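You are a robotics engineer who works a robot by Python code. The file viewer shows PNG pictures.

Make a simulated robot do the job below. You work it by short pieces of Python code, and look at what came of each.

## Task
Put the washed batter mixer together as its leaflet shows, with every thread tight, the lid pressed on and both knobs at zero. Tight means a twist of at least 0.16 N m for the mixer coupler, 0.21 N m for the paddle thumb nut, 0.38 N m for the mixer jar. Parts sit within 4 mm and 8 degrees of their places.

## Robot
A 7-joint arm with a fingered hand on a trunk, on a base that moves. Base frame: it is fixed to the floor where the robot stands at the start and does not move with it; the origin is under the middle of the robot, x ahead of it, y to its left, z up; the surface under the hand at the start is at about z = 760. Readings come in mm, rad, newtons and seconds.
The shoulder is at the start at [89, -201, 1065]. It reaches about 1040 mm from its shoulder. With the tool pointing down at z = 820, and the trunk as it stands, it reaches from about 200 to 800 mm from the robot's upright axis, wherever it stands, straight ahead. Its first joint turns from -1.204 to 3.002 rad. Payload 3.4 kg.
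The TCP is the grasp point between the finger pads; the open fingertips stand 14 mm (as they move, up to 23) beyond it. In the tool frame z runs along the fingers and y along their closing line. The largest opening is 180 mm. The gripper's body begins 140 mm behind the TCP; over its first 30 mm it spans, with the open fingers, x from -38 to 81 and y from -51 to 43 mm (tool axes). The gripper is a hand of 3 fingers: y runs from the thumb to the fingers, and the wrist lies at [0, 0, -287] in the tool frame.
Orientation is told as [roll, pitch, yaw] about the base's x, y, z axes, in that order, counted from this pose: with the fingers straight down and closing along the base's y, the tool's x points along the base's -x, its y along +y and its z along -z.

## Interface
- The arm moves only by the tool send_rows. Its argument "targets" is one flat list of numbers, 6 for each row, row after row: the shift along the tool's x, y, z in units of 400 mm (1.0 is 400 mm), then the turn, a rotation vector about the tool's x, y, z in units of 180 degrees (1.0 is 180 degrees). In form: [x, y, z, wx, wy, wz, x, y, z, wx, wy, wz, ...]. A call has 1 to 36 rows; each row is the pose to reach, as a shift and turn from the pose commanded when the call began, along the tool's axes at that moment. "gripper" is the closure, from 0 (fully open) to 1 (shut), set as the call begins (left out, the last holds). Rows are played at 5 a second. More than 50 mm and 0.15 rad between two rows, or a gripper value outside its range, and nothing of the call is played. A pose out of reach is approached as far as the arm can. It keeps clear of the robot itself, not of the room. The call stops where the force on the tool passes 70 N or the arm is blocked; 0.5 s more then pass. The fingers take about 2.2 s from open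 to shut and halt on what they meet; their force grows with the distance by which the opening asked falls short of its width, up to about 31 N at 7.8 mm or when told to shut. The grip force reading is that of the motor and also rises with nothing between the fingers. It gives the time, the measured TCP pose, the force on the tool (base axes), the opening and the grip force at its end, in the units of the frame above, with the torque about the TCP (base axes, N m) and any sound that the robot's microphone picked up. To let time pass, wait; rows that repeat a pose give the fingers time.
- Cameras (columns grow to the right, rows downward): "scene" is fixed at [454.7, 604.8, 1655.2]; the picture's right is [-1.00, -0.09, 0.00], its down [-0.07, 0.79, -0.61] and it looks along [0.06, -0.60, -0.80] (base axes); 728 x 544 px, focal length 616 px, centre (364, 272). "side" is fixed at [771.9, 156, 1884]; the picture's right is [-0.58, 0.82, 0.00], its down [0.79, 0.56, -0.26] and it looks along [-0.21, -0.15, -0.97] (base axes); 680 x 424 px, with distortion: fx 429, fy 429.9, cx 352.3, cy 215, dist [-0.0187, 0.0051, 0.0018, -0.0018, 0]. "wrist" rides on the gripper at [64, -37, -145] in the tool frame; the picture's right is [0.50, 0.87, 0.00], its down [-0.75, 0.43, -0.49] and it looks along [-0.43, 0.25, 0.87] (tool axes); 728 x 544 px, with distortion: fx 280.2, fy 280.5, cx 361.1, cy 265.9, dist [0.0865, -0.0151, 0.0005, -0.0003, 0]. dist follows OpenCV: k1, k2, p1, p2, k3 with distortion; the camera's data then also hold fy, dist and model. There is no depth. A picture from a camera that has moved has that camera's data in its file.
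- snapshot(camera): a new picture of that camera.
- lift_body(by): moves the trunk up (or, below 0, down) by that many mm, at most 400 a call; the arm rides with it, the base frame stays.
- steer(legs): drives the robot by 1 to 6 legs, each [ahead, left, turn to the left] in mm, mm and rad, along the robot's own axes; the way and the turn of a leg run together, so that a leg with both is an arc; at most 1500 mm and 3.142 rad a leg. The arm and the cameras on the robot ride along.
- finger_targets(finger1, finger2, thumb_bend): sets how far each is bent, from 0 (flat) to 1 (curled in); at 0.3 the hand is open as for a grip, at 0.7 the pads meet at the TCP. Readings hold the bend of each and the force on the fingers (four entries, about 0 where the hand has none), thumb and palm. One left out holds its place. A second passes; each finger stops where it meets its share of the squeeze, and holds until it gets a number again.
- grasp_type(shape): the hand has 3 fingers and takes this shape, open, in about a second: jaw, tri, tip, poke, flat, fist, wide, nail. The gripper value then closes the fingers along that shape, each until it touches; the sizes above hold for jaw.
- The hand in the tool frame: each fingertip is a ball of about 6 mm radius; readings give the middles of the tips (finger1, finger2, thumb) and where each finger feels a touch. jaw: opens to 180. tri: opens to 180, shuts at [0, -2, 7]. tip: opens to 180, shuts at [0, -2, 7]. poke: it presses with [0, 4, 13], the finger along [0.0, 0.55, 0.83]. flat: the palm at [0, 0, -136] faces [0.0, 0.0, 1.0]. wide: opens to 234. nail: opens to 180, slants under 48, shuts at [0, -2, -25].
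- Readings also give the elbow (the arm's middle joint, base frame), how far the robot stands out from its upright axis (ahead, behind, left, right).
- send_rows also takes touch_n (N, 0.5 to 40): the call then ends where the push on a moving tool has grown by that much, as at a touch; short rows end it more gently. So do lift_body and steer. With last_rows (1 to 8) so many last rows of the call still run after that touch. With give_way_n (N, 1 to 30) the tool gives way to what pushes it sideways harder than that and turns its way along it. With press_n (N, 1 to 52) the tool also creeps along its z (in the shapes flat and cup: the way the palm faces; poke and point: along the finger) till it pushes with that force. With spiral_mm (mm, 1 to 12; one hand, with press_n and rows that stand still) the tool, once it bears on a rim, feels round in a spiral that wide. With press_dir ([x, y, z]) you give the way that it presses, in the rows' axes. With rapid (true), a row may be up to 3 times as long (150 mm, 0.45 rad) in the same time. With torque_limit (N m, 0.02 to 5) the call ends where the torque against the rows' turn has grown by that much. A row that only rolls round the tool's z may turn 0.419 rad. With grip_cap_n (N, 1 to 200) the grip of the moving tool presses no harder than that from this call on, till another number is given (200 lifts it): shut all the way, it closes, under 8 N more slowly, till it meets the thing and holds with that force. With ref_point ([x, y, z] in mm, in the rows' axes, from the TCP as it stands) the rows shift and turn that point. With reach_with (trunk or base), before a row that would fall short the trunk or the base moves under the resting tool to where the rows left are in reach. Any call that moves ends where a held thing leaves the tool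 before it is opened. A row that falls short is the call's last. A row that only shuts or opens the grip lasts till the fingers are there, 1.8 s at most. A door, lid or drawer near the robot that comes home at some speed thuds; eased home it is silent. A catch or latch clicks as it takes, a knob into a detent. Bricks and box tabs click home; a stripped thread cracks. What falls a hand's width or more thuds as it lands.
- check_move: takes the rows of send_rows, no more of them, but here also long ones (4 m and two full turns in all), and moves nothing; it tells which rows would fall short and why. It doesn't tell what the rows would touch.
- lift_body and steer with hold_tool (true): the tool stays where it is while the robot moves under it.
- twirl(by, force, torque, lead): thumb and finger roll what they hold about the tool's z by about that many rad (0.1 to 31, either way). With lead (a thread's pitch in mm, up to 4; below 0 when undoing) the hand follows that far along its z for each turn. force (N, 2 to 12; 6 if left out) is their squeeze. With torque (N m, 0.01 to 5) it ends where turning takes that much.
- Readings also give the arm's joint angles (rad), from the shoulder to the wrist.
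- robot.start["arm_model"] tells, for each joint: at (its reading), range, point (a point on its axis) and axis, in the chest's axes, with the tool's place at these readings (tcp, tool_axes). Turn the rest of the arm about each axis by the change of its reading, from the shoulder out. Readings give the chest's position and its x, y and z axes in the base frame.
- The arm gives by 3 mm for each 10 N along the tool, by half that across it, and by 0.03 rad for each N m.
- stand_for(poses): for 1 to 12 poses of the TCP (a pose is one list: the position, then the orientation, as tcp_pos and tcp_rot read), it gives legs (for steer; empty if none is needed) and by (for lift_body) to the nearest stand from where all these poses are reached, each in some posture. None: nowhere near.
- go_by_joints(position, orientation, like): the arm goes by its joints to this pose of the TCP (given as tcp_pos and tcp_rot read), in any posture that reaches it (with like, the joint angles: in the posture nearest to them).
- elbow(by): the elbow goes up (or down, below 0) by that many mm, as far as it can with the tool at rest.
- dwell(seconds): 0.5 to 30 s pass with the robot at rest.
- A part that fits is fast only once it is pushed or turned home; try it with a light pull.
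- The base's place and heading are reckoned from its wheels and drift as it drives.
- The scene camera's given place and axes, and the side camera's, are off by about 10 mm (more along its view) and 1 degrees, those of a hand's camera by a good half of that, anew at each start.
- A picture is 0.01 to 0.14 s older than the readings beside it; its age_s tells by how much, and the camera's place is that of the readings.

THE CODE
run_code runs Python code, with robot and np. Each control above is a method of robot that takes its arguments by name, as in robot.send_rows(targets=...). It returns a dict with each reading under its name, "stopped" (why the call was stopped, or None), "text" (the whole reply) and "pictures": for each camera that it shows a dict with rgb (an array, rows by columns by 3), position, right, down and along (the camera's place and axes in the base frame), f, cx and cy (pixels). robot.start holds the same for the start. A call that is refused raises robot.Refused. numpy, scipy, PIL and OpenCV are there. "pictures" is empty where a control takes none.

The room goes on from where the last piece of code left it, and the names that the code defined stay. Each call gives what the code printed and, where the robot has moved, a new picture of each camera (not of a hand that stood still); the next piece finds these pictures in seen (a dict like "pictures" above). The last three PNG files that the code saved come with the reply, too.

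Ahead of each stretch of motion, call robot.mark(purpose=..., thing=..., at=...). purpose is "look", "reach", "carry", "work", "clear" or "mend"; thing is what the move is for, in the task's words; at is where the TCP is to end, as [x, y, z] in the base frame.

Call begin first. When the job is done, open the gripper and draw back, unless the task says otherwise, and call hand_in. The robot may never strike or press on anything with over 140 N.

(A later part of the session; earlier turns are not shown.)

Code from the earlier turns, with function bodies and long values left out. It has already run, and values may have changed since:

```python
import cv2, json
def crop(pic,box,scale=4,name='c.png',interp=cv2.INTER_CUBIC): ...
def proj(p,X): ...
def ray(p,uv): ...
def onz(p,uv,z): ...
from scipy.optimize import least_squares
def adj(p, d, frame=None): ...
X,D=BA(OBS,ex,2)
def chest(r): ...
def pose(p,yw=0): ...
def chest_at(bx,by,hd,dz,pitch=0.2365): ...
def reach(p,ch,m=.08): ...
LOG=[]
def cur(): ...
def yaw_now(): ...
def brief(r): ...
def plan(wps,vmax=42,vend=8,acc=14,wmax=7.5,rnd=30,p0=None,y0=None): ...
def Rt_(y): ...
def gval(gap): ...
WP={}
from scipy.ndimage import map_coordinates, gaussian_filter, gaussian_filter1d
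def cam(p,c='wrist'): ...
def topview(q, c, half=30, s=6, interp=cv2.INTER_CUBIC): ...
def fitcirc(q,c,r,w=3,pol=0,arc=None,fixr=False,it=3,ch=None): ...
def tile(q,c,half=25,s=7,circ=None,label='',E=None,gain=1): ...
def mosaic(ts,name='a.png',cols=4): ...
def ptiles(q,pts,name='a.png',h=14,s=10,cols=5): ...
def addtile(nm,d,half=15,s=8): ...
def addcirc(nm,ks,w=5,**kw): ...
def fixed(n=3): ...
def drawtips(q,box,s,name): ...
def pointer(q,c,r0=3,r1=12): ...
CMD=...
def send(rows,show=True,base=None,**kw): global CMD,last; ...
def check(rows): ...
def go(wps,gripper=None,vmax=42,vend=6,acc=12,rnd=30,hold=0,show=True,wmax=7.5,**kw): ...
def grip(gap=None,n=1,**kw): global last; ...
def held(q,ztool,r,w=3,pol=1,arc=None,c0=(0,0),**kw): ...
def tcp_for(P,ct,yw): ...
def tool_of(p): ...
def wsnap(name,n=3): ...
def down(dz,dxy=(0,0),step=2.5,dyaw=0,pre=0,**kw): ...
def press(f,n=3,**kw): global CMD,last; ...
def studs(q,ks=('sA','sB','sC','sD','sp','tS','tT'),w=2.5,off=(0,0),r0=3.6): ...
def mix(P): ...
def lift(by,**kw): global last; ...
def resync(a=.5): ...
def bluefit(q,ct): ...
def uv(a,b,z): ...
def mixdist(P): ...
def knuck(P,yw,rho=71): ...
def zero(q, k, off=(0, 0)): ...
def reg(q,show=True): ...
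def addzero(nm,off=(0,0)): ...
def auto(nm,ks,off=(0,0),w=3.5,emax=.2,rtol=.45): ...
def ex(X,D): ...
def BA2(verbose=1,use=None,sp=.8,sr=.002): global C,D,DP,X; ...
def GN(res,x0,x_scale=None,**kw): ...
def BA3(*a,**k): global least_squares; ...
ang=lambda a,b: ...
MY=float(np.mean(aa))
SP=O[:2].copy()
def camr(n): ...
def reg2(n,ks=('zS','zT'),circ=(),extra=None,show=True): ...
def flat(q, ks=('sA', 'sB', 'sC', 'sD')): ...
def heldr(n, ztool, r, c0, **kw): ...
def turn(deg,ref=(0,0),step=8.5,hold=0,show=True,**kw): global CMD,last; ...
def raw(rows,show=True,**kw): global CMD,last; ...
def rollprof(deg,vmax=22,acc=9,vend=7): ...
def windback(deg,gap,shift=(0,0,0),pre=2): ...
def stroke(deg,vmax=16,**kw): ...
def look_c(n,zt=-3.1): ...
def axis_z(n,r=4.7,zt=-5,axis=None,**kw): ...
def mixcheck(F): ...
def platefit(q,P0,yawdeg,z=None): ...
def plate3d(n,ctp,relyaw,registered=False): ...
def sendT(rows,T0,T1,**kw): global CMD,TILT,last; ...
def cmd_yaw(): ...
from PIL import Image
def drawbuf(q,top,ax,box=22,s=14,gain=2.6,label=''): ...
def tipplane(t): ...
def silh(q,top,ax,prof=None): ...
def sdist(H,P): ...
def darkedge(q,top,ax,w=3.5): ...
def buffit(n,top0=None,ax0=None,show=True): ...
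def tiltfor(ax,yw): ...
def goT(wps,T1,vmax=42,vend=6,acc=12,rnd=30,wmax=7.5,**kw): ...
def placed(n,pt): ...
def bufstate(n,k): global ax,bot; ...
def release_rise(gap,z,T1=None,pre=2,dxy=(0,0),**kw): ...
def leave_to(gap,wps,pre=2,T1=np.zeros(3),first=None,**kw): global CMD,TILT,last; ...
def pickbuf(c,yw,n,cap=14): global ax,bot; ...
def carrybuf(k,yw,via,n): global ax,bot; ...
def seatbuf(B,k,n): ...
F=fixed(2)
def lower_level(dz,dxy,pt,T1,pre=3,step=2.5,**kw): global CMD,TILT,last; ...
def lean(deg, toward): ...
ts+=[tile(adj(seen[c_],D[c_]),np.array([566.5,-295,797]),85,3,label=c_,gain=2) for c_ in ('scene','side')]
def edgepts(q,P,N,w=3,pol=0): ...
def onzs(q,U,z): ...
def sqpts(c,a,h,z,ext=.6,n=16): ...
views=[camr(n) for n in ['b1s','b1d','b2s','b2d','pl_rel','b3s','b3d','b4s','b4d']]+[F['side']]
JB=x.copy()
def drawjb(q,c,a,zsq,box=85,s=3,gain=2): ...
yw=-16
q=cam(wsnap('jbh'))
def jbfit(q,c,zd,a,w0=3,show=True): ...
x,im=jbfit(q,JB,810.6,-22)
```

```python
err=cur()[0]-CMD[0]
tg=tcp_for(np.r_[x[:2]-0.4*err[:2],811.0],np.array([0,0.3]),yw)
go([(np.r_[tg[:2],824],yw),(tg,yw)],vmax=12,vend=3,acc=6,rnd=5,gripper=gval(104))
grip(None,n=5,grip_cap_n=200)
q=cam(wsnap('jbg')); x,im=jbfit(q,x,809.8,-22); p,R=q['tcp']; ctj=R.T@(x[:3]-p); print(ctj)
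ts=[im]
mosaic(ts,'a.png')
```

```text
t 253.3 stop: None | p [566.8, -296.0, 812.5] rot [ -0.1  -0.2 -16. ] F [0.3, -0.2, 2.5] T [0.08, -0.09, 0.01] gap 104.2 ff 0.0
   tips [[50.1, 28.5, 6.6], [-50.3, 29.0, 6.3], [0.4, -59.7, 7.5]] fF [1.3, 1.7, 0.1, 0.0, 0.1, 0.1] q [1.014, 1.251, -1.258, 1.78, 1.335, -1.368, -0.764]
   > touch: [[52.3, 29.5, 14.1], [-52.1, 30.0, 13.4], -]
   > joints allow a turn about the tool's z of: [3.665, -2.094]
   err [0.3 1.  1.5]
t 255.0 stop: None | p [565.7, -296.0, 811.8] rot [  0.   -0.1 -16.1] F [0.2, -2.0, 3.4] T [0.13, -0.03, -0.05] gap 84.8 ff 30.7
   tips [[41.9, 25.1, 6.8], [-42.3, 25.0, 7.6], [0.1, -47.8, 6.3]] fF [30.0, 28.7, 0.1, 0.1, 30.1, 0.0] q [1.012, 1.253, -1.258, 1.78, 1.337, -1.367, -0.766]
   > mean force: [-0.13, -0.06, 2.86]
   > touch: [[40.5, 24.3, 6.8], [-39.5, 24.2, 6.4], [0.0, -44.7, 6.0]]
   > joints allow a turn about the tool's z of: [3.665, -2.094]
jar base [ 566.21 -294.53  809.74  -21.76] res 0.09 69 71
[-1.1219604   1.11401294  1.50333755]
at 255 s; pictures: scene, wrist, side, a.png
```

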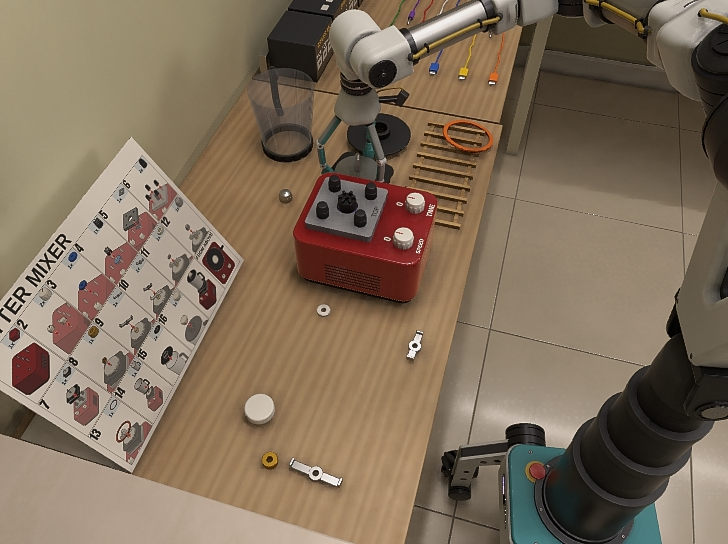

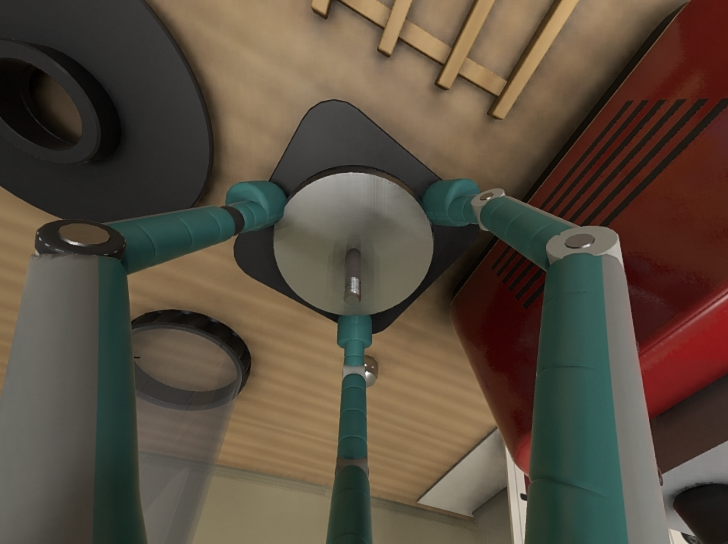

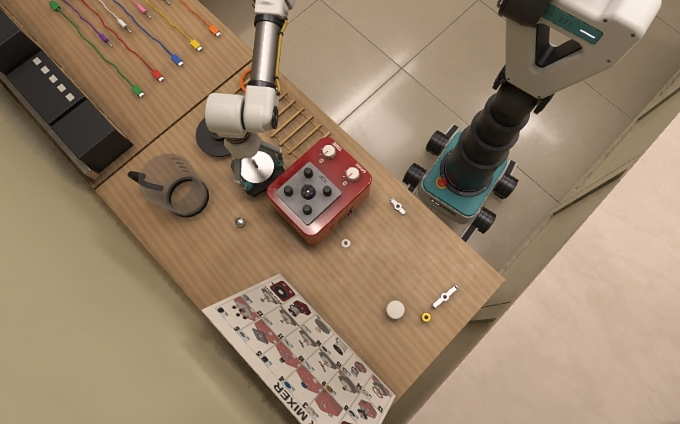

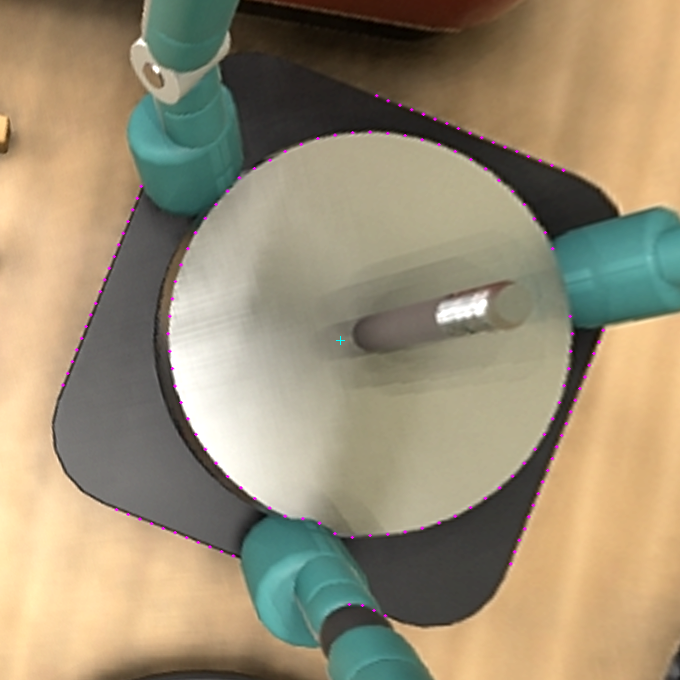

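```python
ywp=cmd_yaw()+(MY-x[3]); tg=tcp_for(np.r_[SP[:2],981],ctj,ywp); print(ywp,tg)
robot.mark(purpose='carry',thing='jar base',at=[float(tg[0]),float(tg[1]),952])
leave_to(None,[(np.r_[CMD[0][:2],900],yw),(np.r_[CMD[0][:2]+[0,5],994],-12),(np.r_[tg[:2],994],ywp),(tg,ywp)],pre=0,vmax=30,acc=6,vend=3,rnd=22)
wsnap('jbs'); q=cam(WP['jbs']); p,R=q['tcp']
x,im=jbfit(q,p+R@ctj,(p+R@ctj)[2],MY); print('in tool',R.T@(x[:3]-p))
q2=reg2('jbs',circ=('kS','kT'))
x2,im=jbfit(q2,x,x[2],x[3]); print('off',x2[:2]-SP[:2],x2[3]-MY)
mosaic([im],'a.png')
```

```text
-4.1794195043845725 [ 562.25886961 -115.66748223  981.        ]
t 259.0 stop: None | p [564.5, -115.6, 981.0] rot [ 0.1  0.2 -4.3] F [-0.3, 0.4, -3.2] T [-0.02, 0.01, 0.0] gap 83.9 ff 30.9
   tips [[42.4, 25.3, 6.6], [-43.1, 26.2, 7.3], [0.1, -47.3, 6.1]] fF [29.1, 31.0, 0.0, 0.1, 26.8, 0.0] q [1.299, 1.077, -1.162, 2.101, 1.517, -1.766, -0.504]
   > touch: [[38.9, 24.6, 7.2], [-40.9, 25.2, 7.6], [-0.2, -44.4, 5.7]]
   > joints allow a turn about the tool's z of: [3.491, -2.443]
   err [2.2 0.1 0. ]
jar base [ 565.7  -112.73  978.69   -9.99] res 0.11 68 78
in tool [-1.64255726  2.29554214  2.52307362]
reg ['zS', 'zT', 'kS', 'kT'] [-0.36 -0.54  0.07] [-0.03  0.03  0.08] res 0.15
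jar base [ 565.23 -113.26  978.68   -9.91] res 0.11 68 78
off [1.76809733 1.38037231] 0.030780572978576615
at 259 s; pictures: scene, wrist, side, a.png
```

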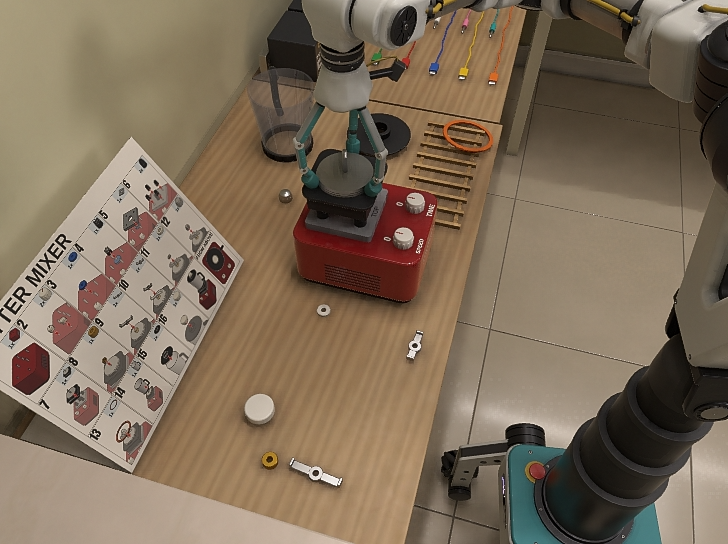

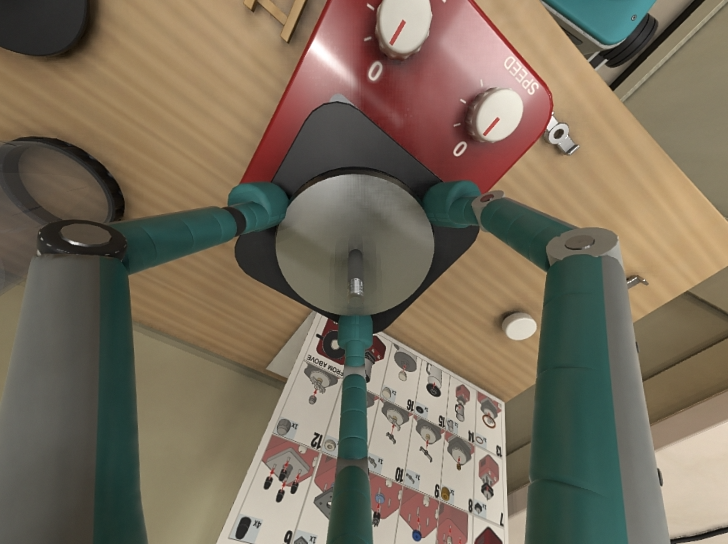

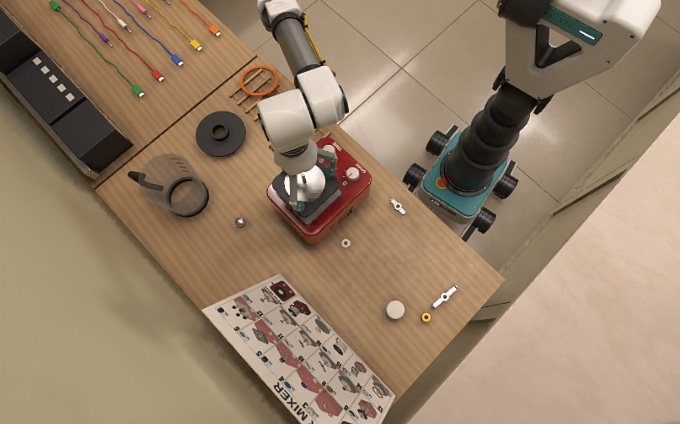

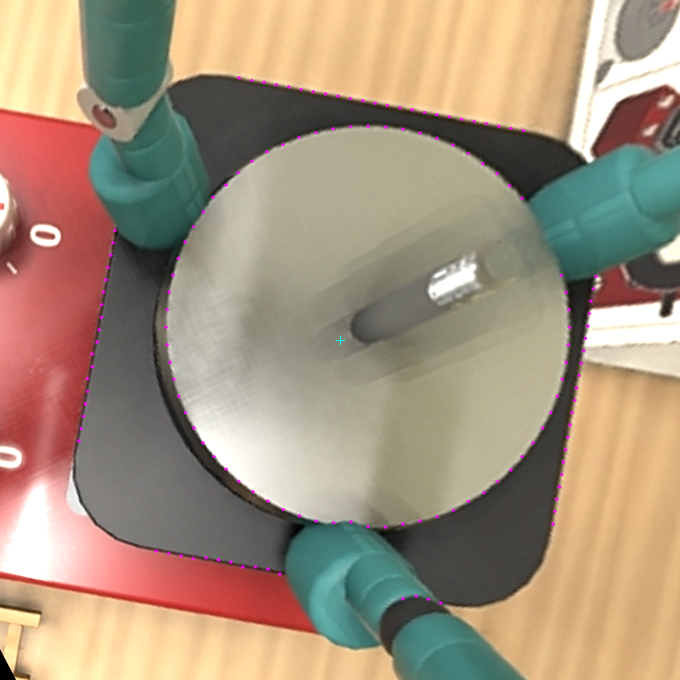

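```python
r=down(36,dxy=(-1.4,-0.9),step=3,pre=2,touch_n=7)
wsnap('jbd'); q=cam(WP['jbd']); p,R=q['tcp']
q2=reg2('jbd',circ=('kS','kT'))
x2,im=jbfit(q2,p+R@ctj,(p+R@ctj)[2],MY); print('off',x2[:2]-SP[:2],x2[3]-MY)
F1=fixed(3); crop(F1['scene'],(290,140,440,260),8,'a.png')
```

```text
t 262.1 stop: stopped in row 12: the force on the tool changed by as much as was asked; the commanded pose now lies on the row's line, as far along as the tool got | p [561.6, -115.6, 951.5] rot [ 0.5  0.2 -4.3] F [1.0, -0.6, 0.8] T [0.08, -0.04, 0.01] gap 83.7 ff 31.0
   tips [[42.4, 25.3, 6.6], [-42.9, 26.2, 5.8], [0.1, -47.3, 6.1]] fF [29.9, 31.8, 0.0, 0.0, 26.5, 0.0] q [1.243, 1.086, -1.182, 2.105, 1.464, -1.712, -0.515]
   > touch: [[38.9, 25.1, 6.8], [-40.4, 25.9, 7.4], [0.7, -44.5, 5.6]]
   > joints allow a turn about the tool's z of: [3.491, -2.443]
   > stopped in row 12: the force on the tool changed by as much as was asked; the commanded pose now lies on the row's line, as far along as the tool got
   err [0.7 1.  6.5]
reg ['zS', 'zT', 'kS'] [-0.7   0.29  0.24] [0.03 0.05 0.04] res 0.08
jar base [ 563.23 -113.05  949.3   -10.14] res 0.09 68 78
off [-0.23017062  1.58815553] -0.1984775782283048
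at 262 s; pictures: scene, wrist, side, a.png
```

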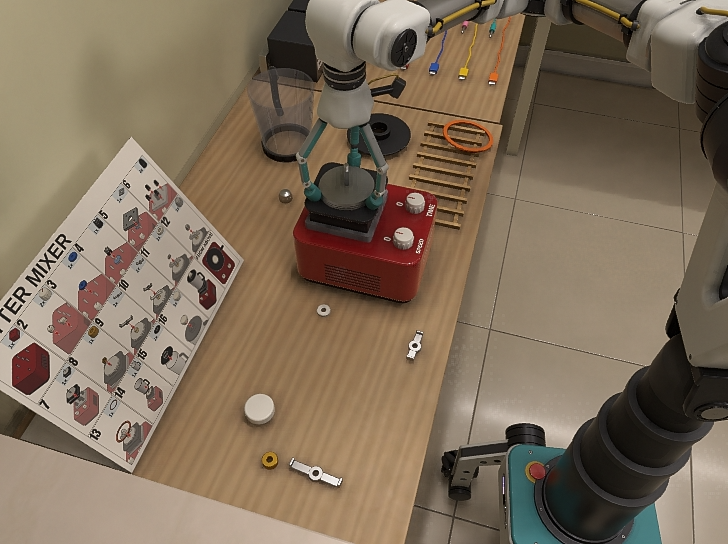

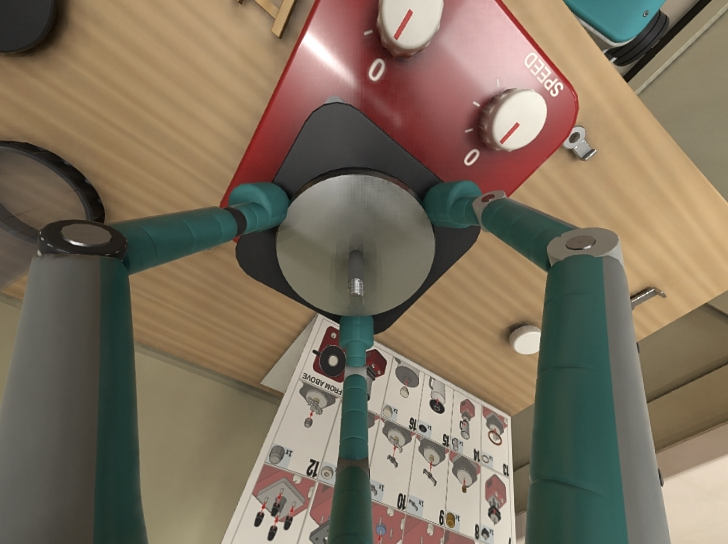

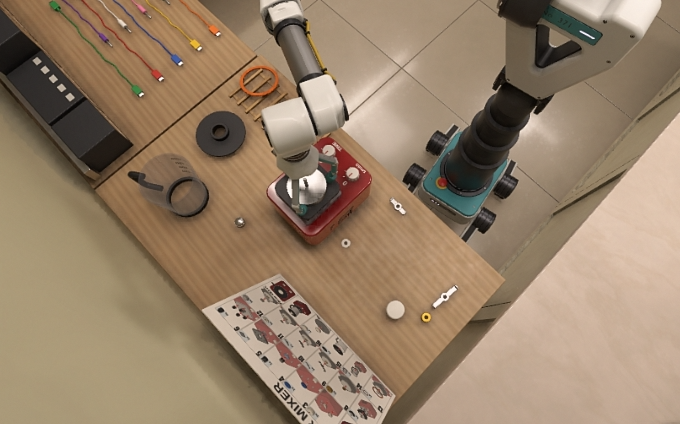

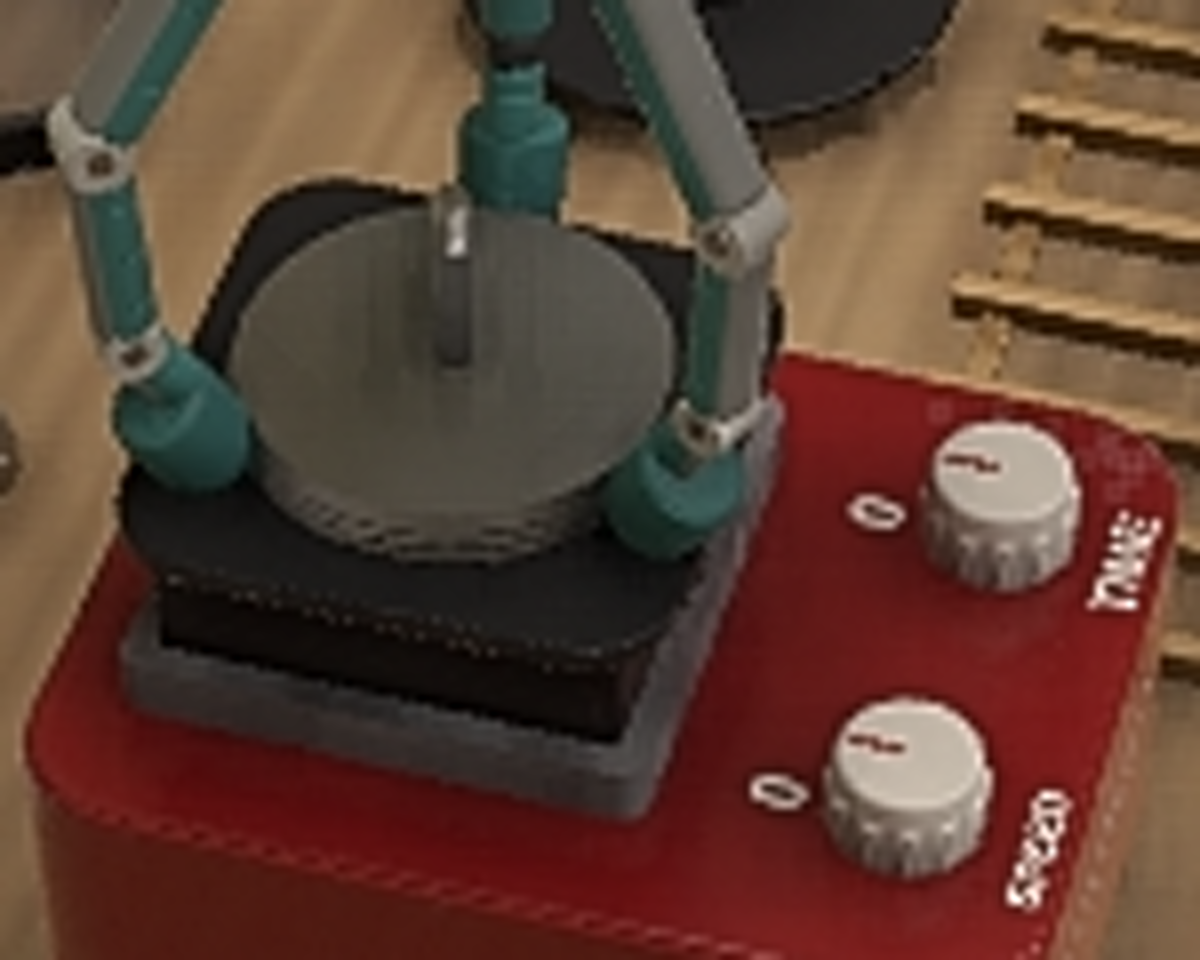

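```python
robot.mark(purpose='work',thing='jar base',at=[561.6,-115.6,950])
r=press(16,n=5)
wsnap('jbp'); q=cam(WP['jbp']); p,R=q['tcp']
q2=reg2('jbp',circ=('kS','kT'))
x2,im=jbfit(q2,p+R@ctj,(p+R@ctj)[2],MY); print('off',x2[:2]-SP[:2],x2[3]-MY)
```

```text
t 263.3 stop: None | p [562.4, -116.6, 951.1] rot [ 0.3 -0.2 -4.4] F [-1.7, -3.8, 13.5] T [0.13, 0.04, 0.01] gap 84.0 ff 30.4
   tips [[42.4, 25.3, 6.6], [-42.9, 26.2, 5.8], [0.1, -47.3, 6.1]] fF [33.4, 31.7, 0.0, 0.0, 28.0, 0.0] q [1.237, 1.084, -1.182, 2.103, 1.457, -1.71, -0.513]
   > mean force: [-0.89, -2.85, 8.49]
   > touch: [[40.1, 25.4, 6.4], [-42.1, 26.2, 6.9], [-0.2, -44.3, 6.2]]
   > joints allow a turn about the tool's z of: [3.491, -2.443]
reg ['zS', 'zT', 'kS'] [0.41 0.3  0.37] [ 0.03 -0.03 -0.  ] res 0.08
jar base [ 563.   -113.14  949.44  -10.1 ] res 0.09 68 78
off [-0.45849285  1.50180443] -0.15214972973111784
at 263 s; pictures: scene, wrist, side
```

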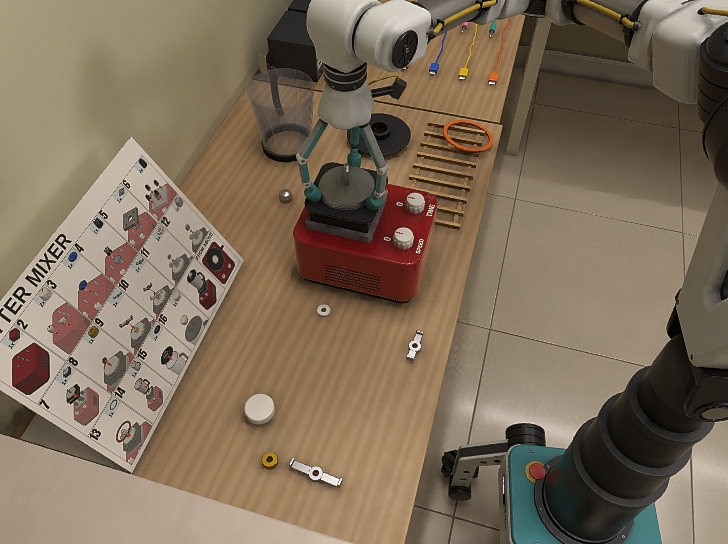

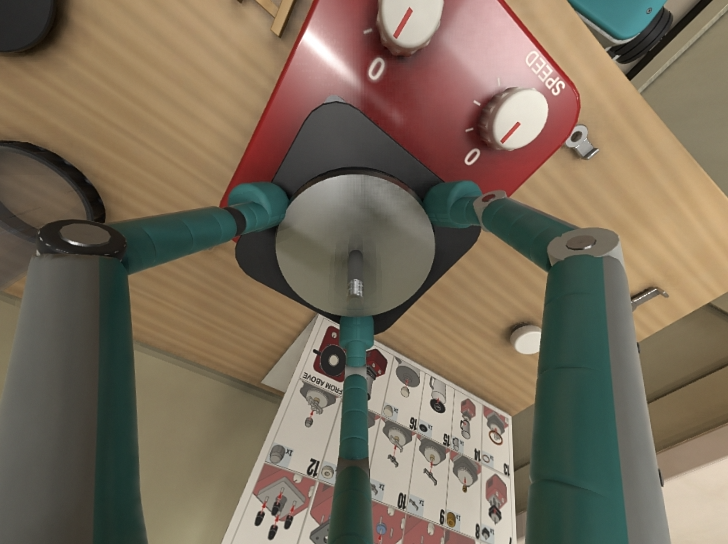

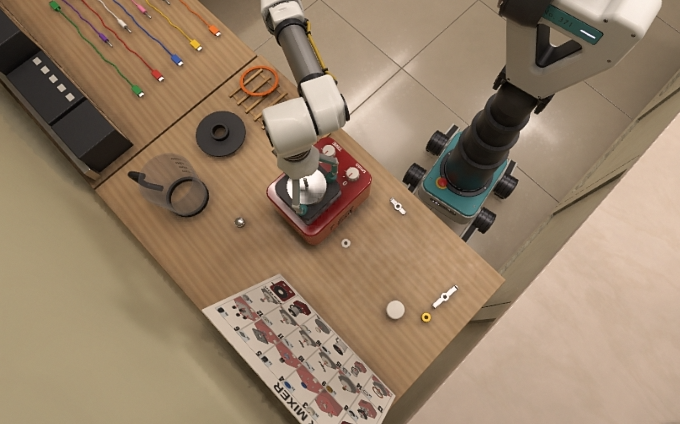

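```python
F1=fixed(4)
for c_ in ('scene','side'):
    cc,r,E,e=fitcirc(F1[c_],np.r_[SP[:2],949.6],45.6,w=3,pol=1,fixr=True); print(c_,np.round(cc[:2]-SP[:2],2),e,len(E))
# skirt and plate edges as seen from the scene camera
sc=F1['scene']; x0,y0=295,195; k=12
im=cv2.resize(np.clip(sc['rgb'][y0:y0+55,x0:x0+100]*2.0,0,255).astype(np.uint8),None,fx=k,fy=k,interpolation=cv2.INTER_CUBIC)
def dl(P,col):
    for w_ in (proj(sc,np.array(P))-[x0,y0]+.5)*k-.5: cv2.circle(im,(int(w_[0]),int(w_[1])),2,col,-1)
for h,z,col in [(56,898.3,(0,255,0)),(49.5,898.3,(255,0,255))]:
    dl([uv(a,h,z) for a in np.linspace(-h,h,15)]+[uv(-h,a,z) for a in np.linspace(-h,h,15)],col)
Image.fromarray(im).save('a.png')
```

```text
scene [-0.42  0.58] 0.200000686633242 54
side [-1.44 -0.07] 0.28923889761550114 44
at 263 s; pictures: a.png
```

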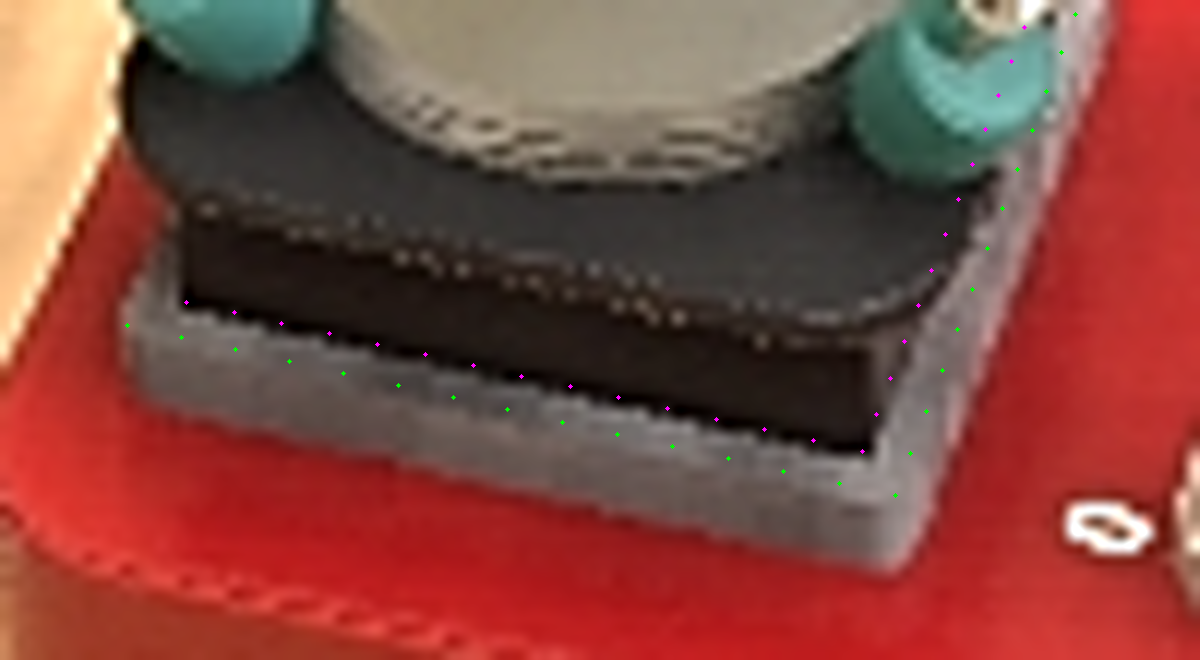

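```python
def cr(n,P,half=(70,45),k=6,gain=1.3):
    q=cam(WP[n]); uu=np.round(proj(q,P)[0]).astype(int); x0=int(np.clip(uu[0]-half[0],0,728-2*half[0])); y0=int(np.clip(uu[1]-half[1],0,544-2*half[1]))
    im=cv2.resize(q['rgb'][y0:y0+2*half[1],x0:x0+2*half[0]],None,fx=k,fy=k,interpolation=cv2.INTER_CUBIC); im=np.clip(im*gain,0,255).astype(np.uint8); cv2.putText(im,n,(3,14),0,.5,(255,255,0),1); return im
mosaic([cr('b2h',X['ps'],k=5),cr('b2g',X['ps'],k=5),cr('b1g',X['ps'],k=5),cr('b2d',X['ps'],k=5),cr('b3d',X['ps'],k=5),cr('b2s',X['ps'],k=5)],'a.png',2)
mosaic([cr('b2h',X['pl'],(70,55),5),cr('b2g',X['pl'],(70,55),5),cr('b3h',X['pl'],(70,55),5),cr('b3g',X['pl'],(70,55),5)],'b.png',2)
mosaic([cr('b2g',X['spc'],(30,30),8),cr('b4h',X['spc'],(30,30),8),cr('b4g',X['spc'],(30,30),8),cr('b2g',X['wash'],(30,30),8),cr('b1g',X['wash'],(30,30),8),cr('b3d',X['nut'],(30,30),8)],'c.png',3)
```

```text
at 263 s; pictures: a.png, b.png, c.png
```

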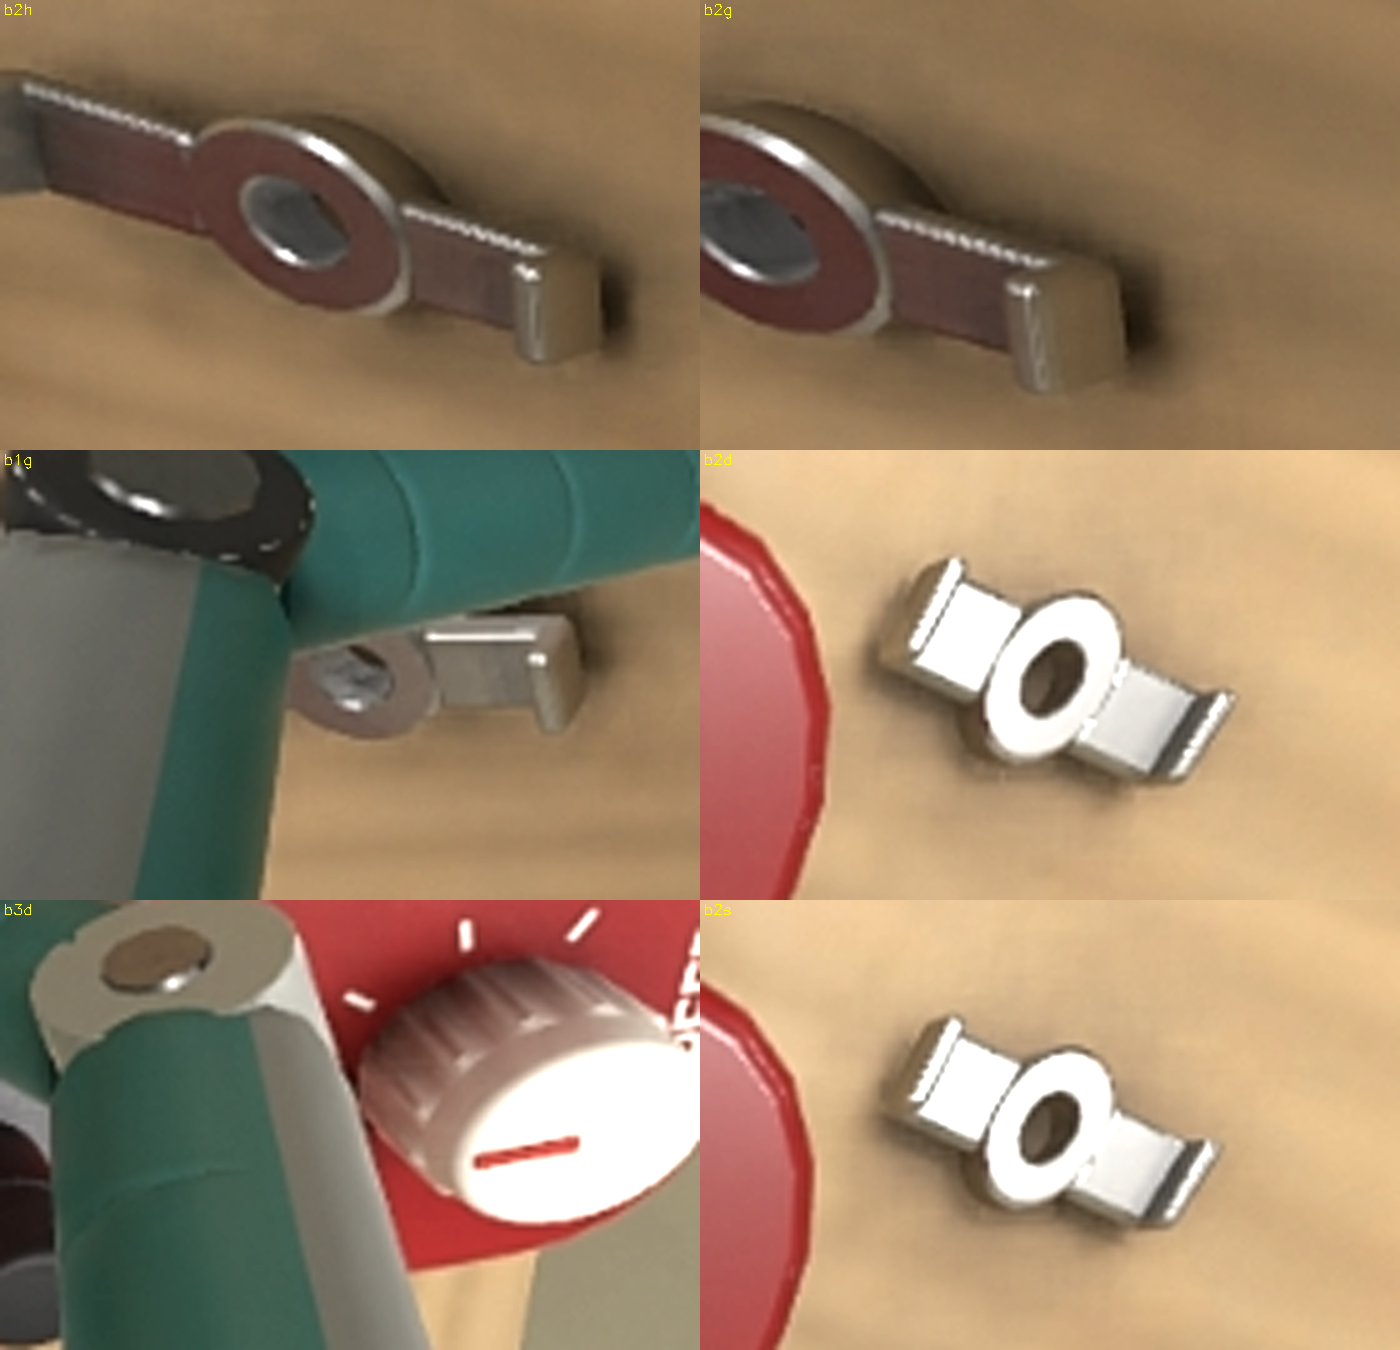

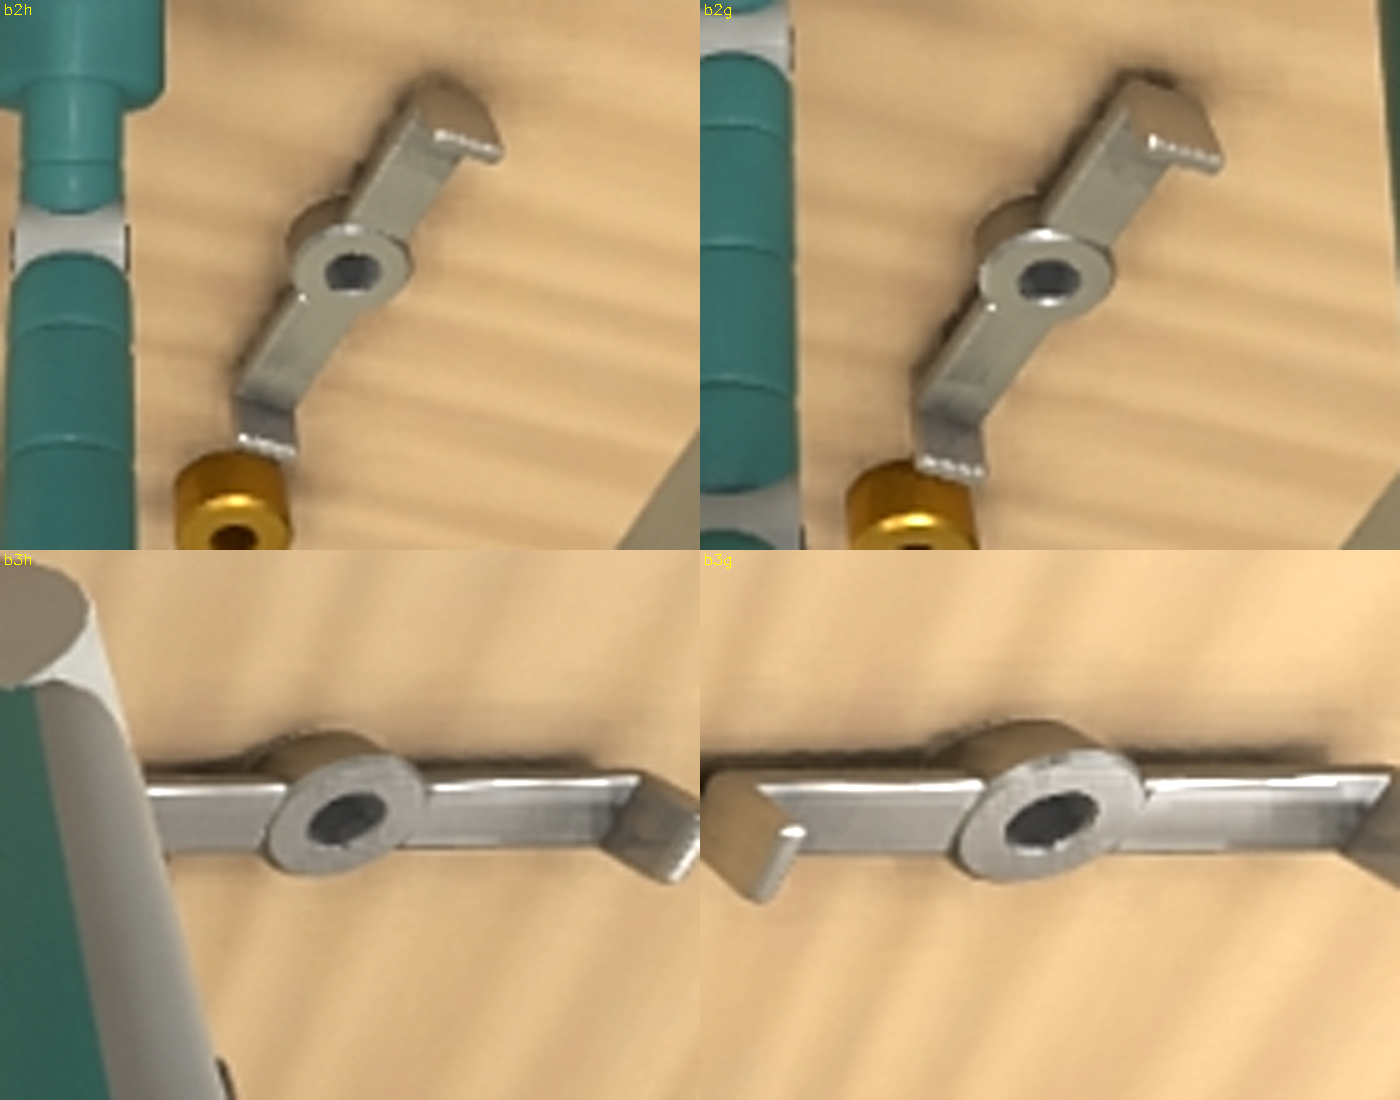

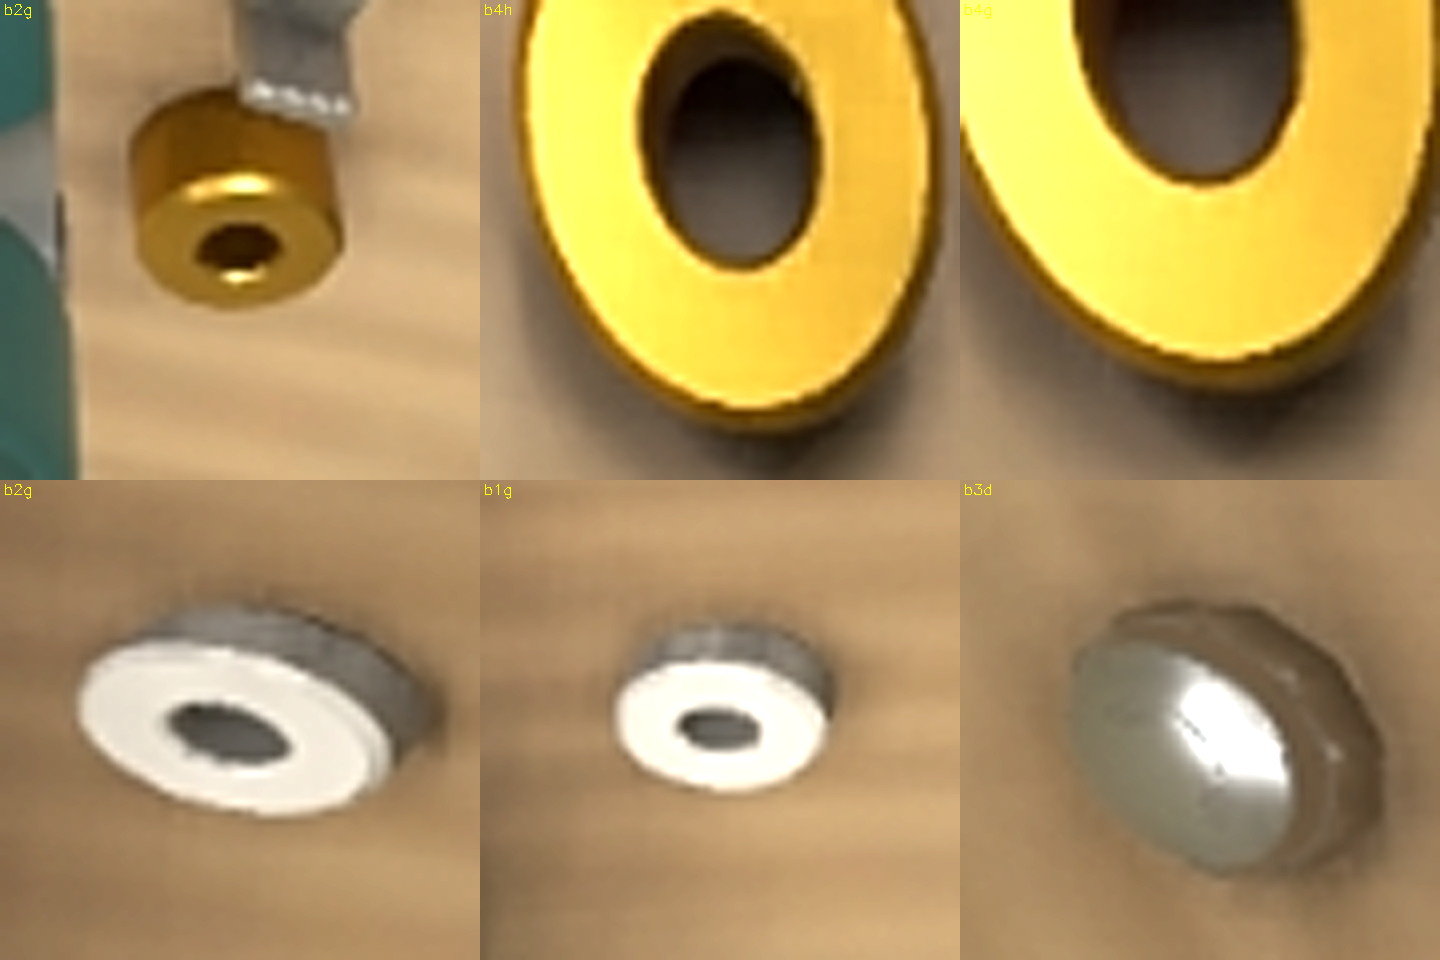

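```python
def multicirc(qs,c,r,pol=0,w=2.5,fixr=False):
    x=np.array([*c,r],float); an=np.radians(np.arange(0,360,8)); N=np.c_[np.cos(an),np.sin(an),0*an]
    for w_ in (w,1.6,1.2):
        obs=[]
        for q in qs:
            U,ok=edgepts(q,x[:3]+x[3]*N,N,w_,pol)
            if len(U): obs.append((q['position'],onzs(q,U,700)-q['position']))
        def f(y):
            z=x+y; return np.concatenate([np.linalg.norm((c0+d*((z[2]-c0[2])/d[:,2])[:,None])[:,:2]-z[:2],axis=1)-z[3] for c0,d in obs])
        s=least_squares(f,np.zeros(4),loss='cauchy',f_scale=.3); x=x+s.x
    return np.round(x,2),round(np.median(np.abs(s.fun)),2),len(s.fun)
C=lambda ns:[cam(WP[n]) for n in ns]
print('spacer hole',multicirc(C(['b2h','b2g','b4h','b4s','b2s','b2d']),X['spc'],4.7,-1))
print('spacer top',multicirc(C(['b2h','b2g','b4h','b4s','b2s','b2d']),X['spc'],10.5,0))
print('pl hole',multicirc(C(['b2h','b2g','b3h','b3g']),X['pl'],4.7,-1))
print('ps hole',multicirc(C(['b2s','b2d','jbs','jbd']),X['ps'],4.7,-1))
print('wash',multicirc(C(['b2g','b1g','b1h','b2h']),X['wash'],11.6,1), multicirc(C(['b2g','b1g','b1h','b2h']),X['wash'],4.6,-1))
for l in LOG:
    if l.get('shape')=='nail': print(l['t'],np.round(l['tcp_pos'],1),l['finger_gap'],l['finger_force'],l['fingertips'],l.get('touch'),l.get('bend'))
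nn=[n for n in WP if WP[n]['tips'][0][2]<-10]; print(nn)
mosaic([cv2.resize(WP[n]['rgb'][100:420,150:570],None,fx=1.7,fy=1.7) for n in nn[:6]],'a.png',2)
```

```text
spacer hole (array([631.4 , 292.92, 770.23,   4.49]), 0.37, 263)
spacer top (array([631.35, 292.77, 769.84,  12.  ]), 0.46, 238)
pl hole (array([559.76, 304.74, 767.32,   4.84]), 0.34, 180)
ps hole (array([427.28,  74.45, 763.  ,   5.11]), 0.22, 180)
wash (array([591.91,  14.09, 763.88,  12.15]), 0.43, 148) (array([590.41,  15.34, 765.39,   4.43]), 0.36, 152)
75.9 [398.3  -5.2 850.8] 50.5 0.1 [[26.5, 16.1, -20.9], [-26.7, 15.3, -20.7], [0.3, -30.8, -22.1]] None [0.63, 0.63, 0.48]
77.5 [401.3  -9.3 769.9] 50.2 0.1 [[27.7, 16.2, -20.9], [-27.4, 16.5, -22.2], [0.3, -30.8, -22.1]] None [0.62, 0.62, 0.48]
80.3 [402.2  -7.2 744.5] 50.2 0.0 [[27.3, 15.3, -21.5], [-27.4, 16.5, -22.2], [0.3, -30.8, -22.1]] None [0.63, 0.62, 0.48]
83.0 [403.6  -7.2 744.6] 39.2 4.5 [[21.1, 13.2, -25.9], [-22.3, 12.5, -24.8], [-0.8, -25.0, -26.1]] [[17.8, 10.2, -22.8], [-20.5, 10.3, -22.6], [0.4, -21.8, -23.3]] [0.67, 0.66, 0.48]
84.4 [403.   -8.5 743.5] 46.7 0.1 [[25.3, 13.7, -24.6], [-26.9, 14.8, -25.1], [-0.3, -30.6, -25.1]] None [0.64, 0.64, 0.48]
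85.8 [402.7  -6.9 742.7] 47.2 0.0 [[26.2, 15.3, -25.4], [-26.9, 14.8, -25.1], [-0.3, -30.6, -25.1]] [None, None, [1.7, -30.0, -18.2]] [0.64, 0.64, 0.48]
87.8 [397.4  -2.2 741.3] 46.8 0.2 [[26.4, 14.5, -23.9], [-26.9, 14.8, -25.1], [-0.3, -30.6, -25.1]] [None, None, [-0.3, -28.2, -18.0]] [0.64, 0.64, 0.48]
88.8 [397.4  -2.3 741.1] 46.7 0.0 [[26.4, 14.5, -23.9], [-26.9, 14.8, -25.1], [-0.2, -29.0, -24.3]] [[22.5, 13.3, -17.8], None, [-0.8, -29.2, -17.4]] [0.64, 0.64, 0.48]
90.8 [396.2  -2.1 741.4] 41.1 5.4 [[19.3, 12.2, -26.0], [-24.4, 13.6, -25.1], [-0.1, -26.5, -26.6]] [[16.1, 9.3, -26.8], [-20.1, 12.2, -24.0], [-0.4, -25.0, -22.4]] [0.68, 0.65, 0.48]
92.1 [395.6  -0.9 752.7] 40.6 4.5 [[20.2, 11.2, -25.3], [-24.4, 13.6, -25.1], [0.1, -27.2, -25.2]] [[15.7, 9.1, -24.6], [-19.8, 12.8, -25.1], [-0.8, -22.0, -25.3]] [0.68, 0.65, 0.48]
95.9 [ 561.8 -116.   897.3] 40.6 5.4 [[20.2, 11.2, -25.3], [-24.4, 13.6, -25.1], [0.1, -27.2, -25.2]] [[16.1, 8.6, -24.3], [-20.7, 12.4, -24.6], [-1.4, -22.0, -24.7]] [0.68, 0.65, 0.48]
97.3 [ 562.  -113.1  886.5] 40.4 5.0 [[21.4, 10.7, -24.6], [-24.4, 13.6, -25.1], [0.7, -25.6, -25.5]] [[17.6, 8.8, -25.0], [-21.4, 12.1, -25.2], [-1.2, -22.2, -24.3]] [0.68, 0.65, 0.48]
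99.7 [ 561.7 -114.5  865.8] 40.8 5.0 [[20.6, 12.0, -25.6], [-24.4, 13.6, -25.1], [0.6, -25.4, -25.4]] [[16.6, 9.3, -25.6], [-19.9, 11.7, -24.7], [-0.6, -22.0, -26.3]] [0.68, 0.65, 0.48]
100.9 [ 561.7 -114.6  866.1] 44.4 0.1 [[23.3, 12.7, -25.6], [-26.1, 14.8, -24.5], [-0.8, -28.2, -26.4]] [None, [-22.3, 13.7, -18.1], None] [0.66, 0.64, 0.48]
102.9 [ 575.6 -104.5  949.3] 46.1 0.2 [[26.1, 14.6, -24.5], [-26.1, 14.8, -24.5], [0.4, -29.1, -25.2]] None [0.64, 0.64, 0.48]
Traceback (most recent call last):
  File "code126", line 21, in <module>
    nn=[n for n in WP if WP[n]['tips'][0][2]<-10]; print(nn)
                         ~~~~~^^^^^^^^
KeyError: 'tips'
at 263 s; pictures: none, as the robot has not moved
```

```python
nn=[n for n in WP if 'tips' in WP[n] and WP[n]['tips'][0][2]<-10]; print(nn)
mosaic([cv2.resize(WP[n]['rgb'],None,fx=1.0,fy=1.0) for n in nn[1:8:2]],'a.png',2)
for l in LOG:
    if l.get('shape')!='nail' and l.get('touch') and any(t is not None and t[2]>10 for t in l['touch']): print(l['t'],np.round(l['tcp_pos'],1),l['finger_gap'],l['finger_force'],l['fingertips'],l.get('touch'),l.get('bend'))
```

```text
['w24', 'w25', 'w26', 'w27', 'w28', 'w29', 'w30', 'w31', 'w32', 'w33']
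41.5 [612.2  92.4 774.6] 45.7 0.0 [[24.7, 14.9, 6.7], [-25.1, 15.4, 7.2], [0.7, -29.1, 7.1]] [None, [-26.7, 12.4, 15.2], None] [0.6, 0.6, 0.6]
60.0 [371.6 -71.6 774.1] 56.6 0.1 [[28.5, 17.3, 7.6], [-30.3, 17.2, 7.4], [0.4, -34.2, 7.0]] [None, [-30.4, 16.6, 14.0], None] [0.58, 0.58, 0.57]
61.2 [371.5 -72.  774. ] 45.6 0.0 [[18.4, 11.1, 6.6], [-25.5, 14.5, 7.1], [1.0, -32.4, 7.2]] [[13.3, 8.5, 6.6], [-25.8, 14.0, 13.6], None] [0.64, 0.6, 0.58]
67.2 [369.3 -84.8 774.7] 57.7 0.0 [[31.5, 17.6, 7.7], [-31.2, 16.7, 7.1], [0.0, -34.6, 6.9]] [None, [-31.1, 17.4, 13.3], None] [0.57, 0.57, 0.57]
253.3 [ 566.8 -296.   812.5] 104.2 0.0 [[50.1, 28.5, 6.6], [-50.3, 29.0, 6.3], [0.4, -59.7, 7.5]] [[52.3, 29.5, 14.1], [-52.1, 30.0, 13.4], None] [0.47, 0.47, 0.47]
at 263 s; pictures: a.png
```

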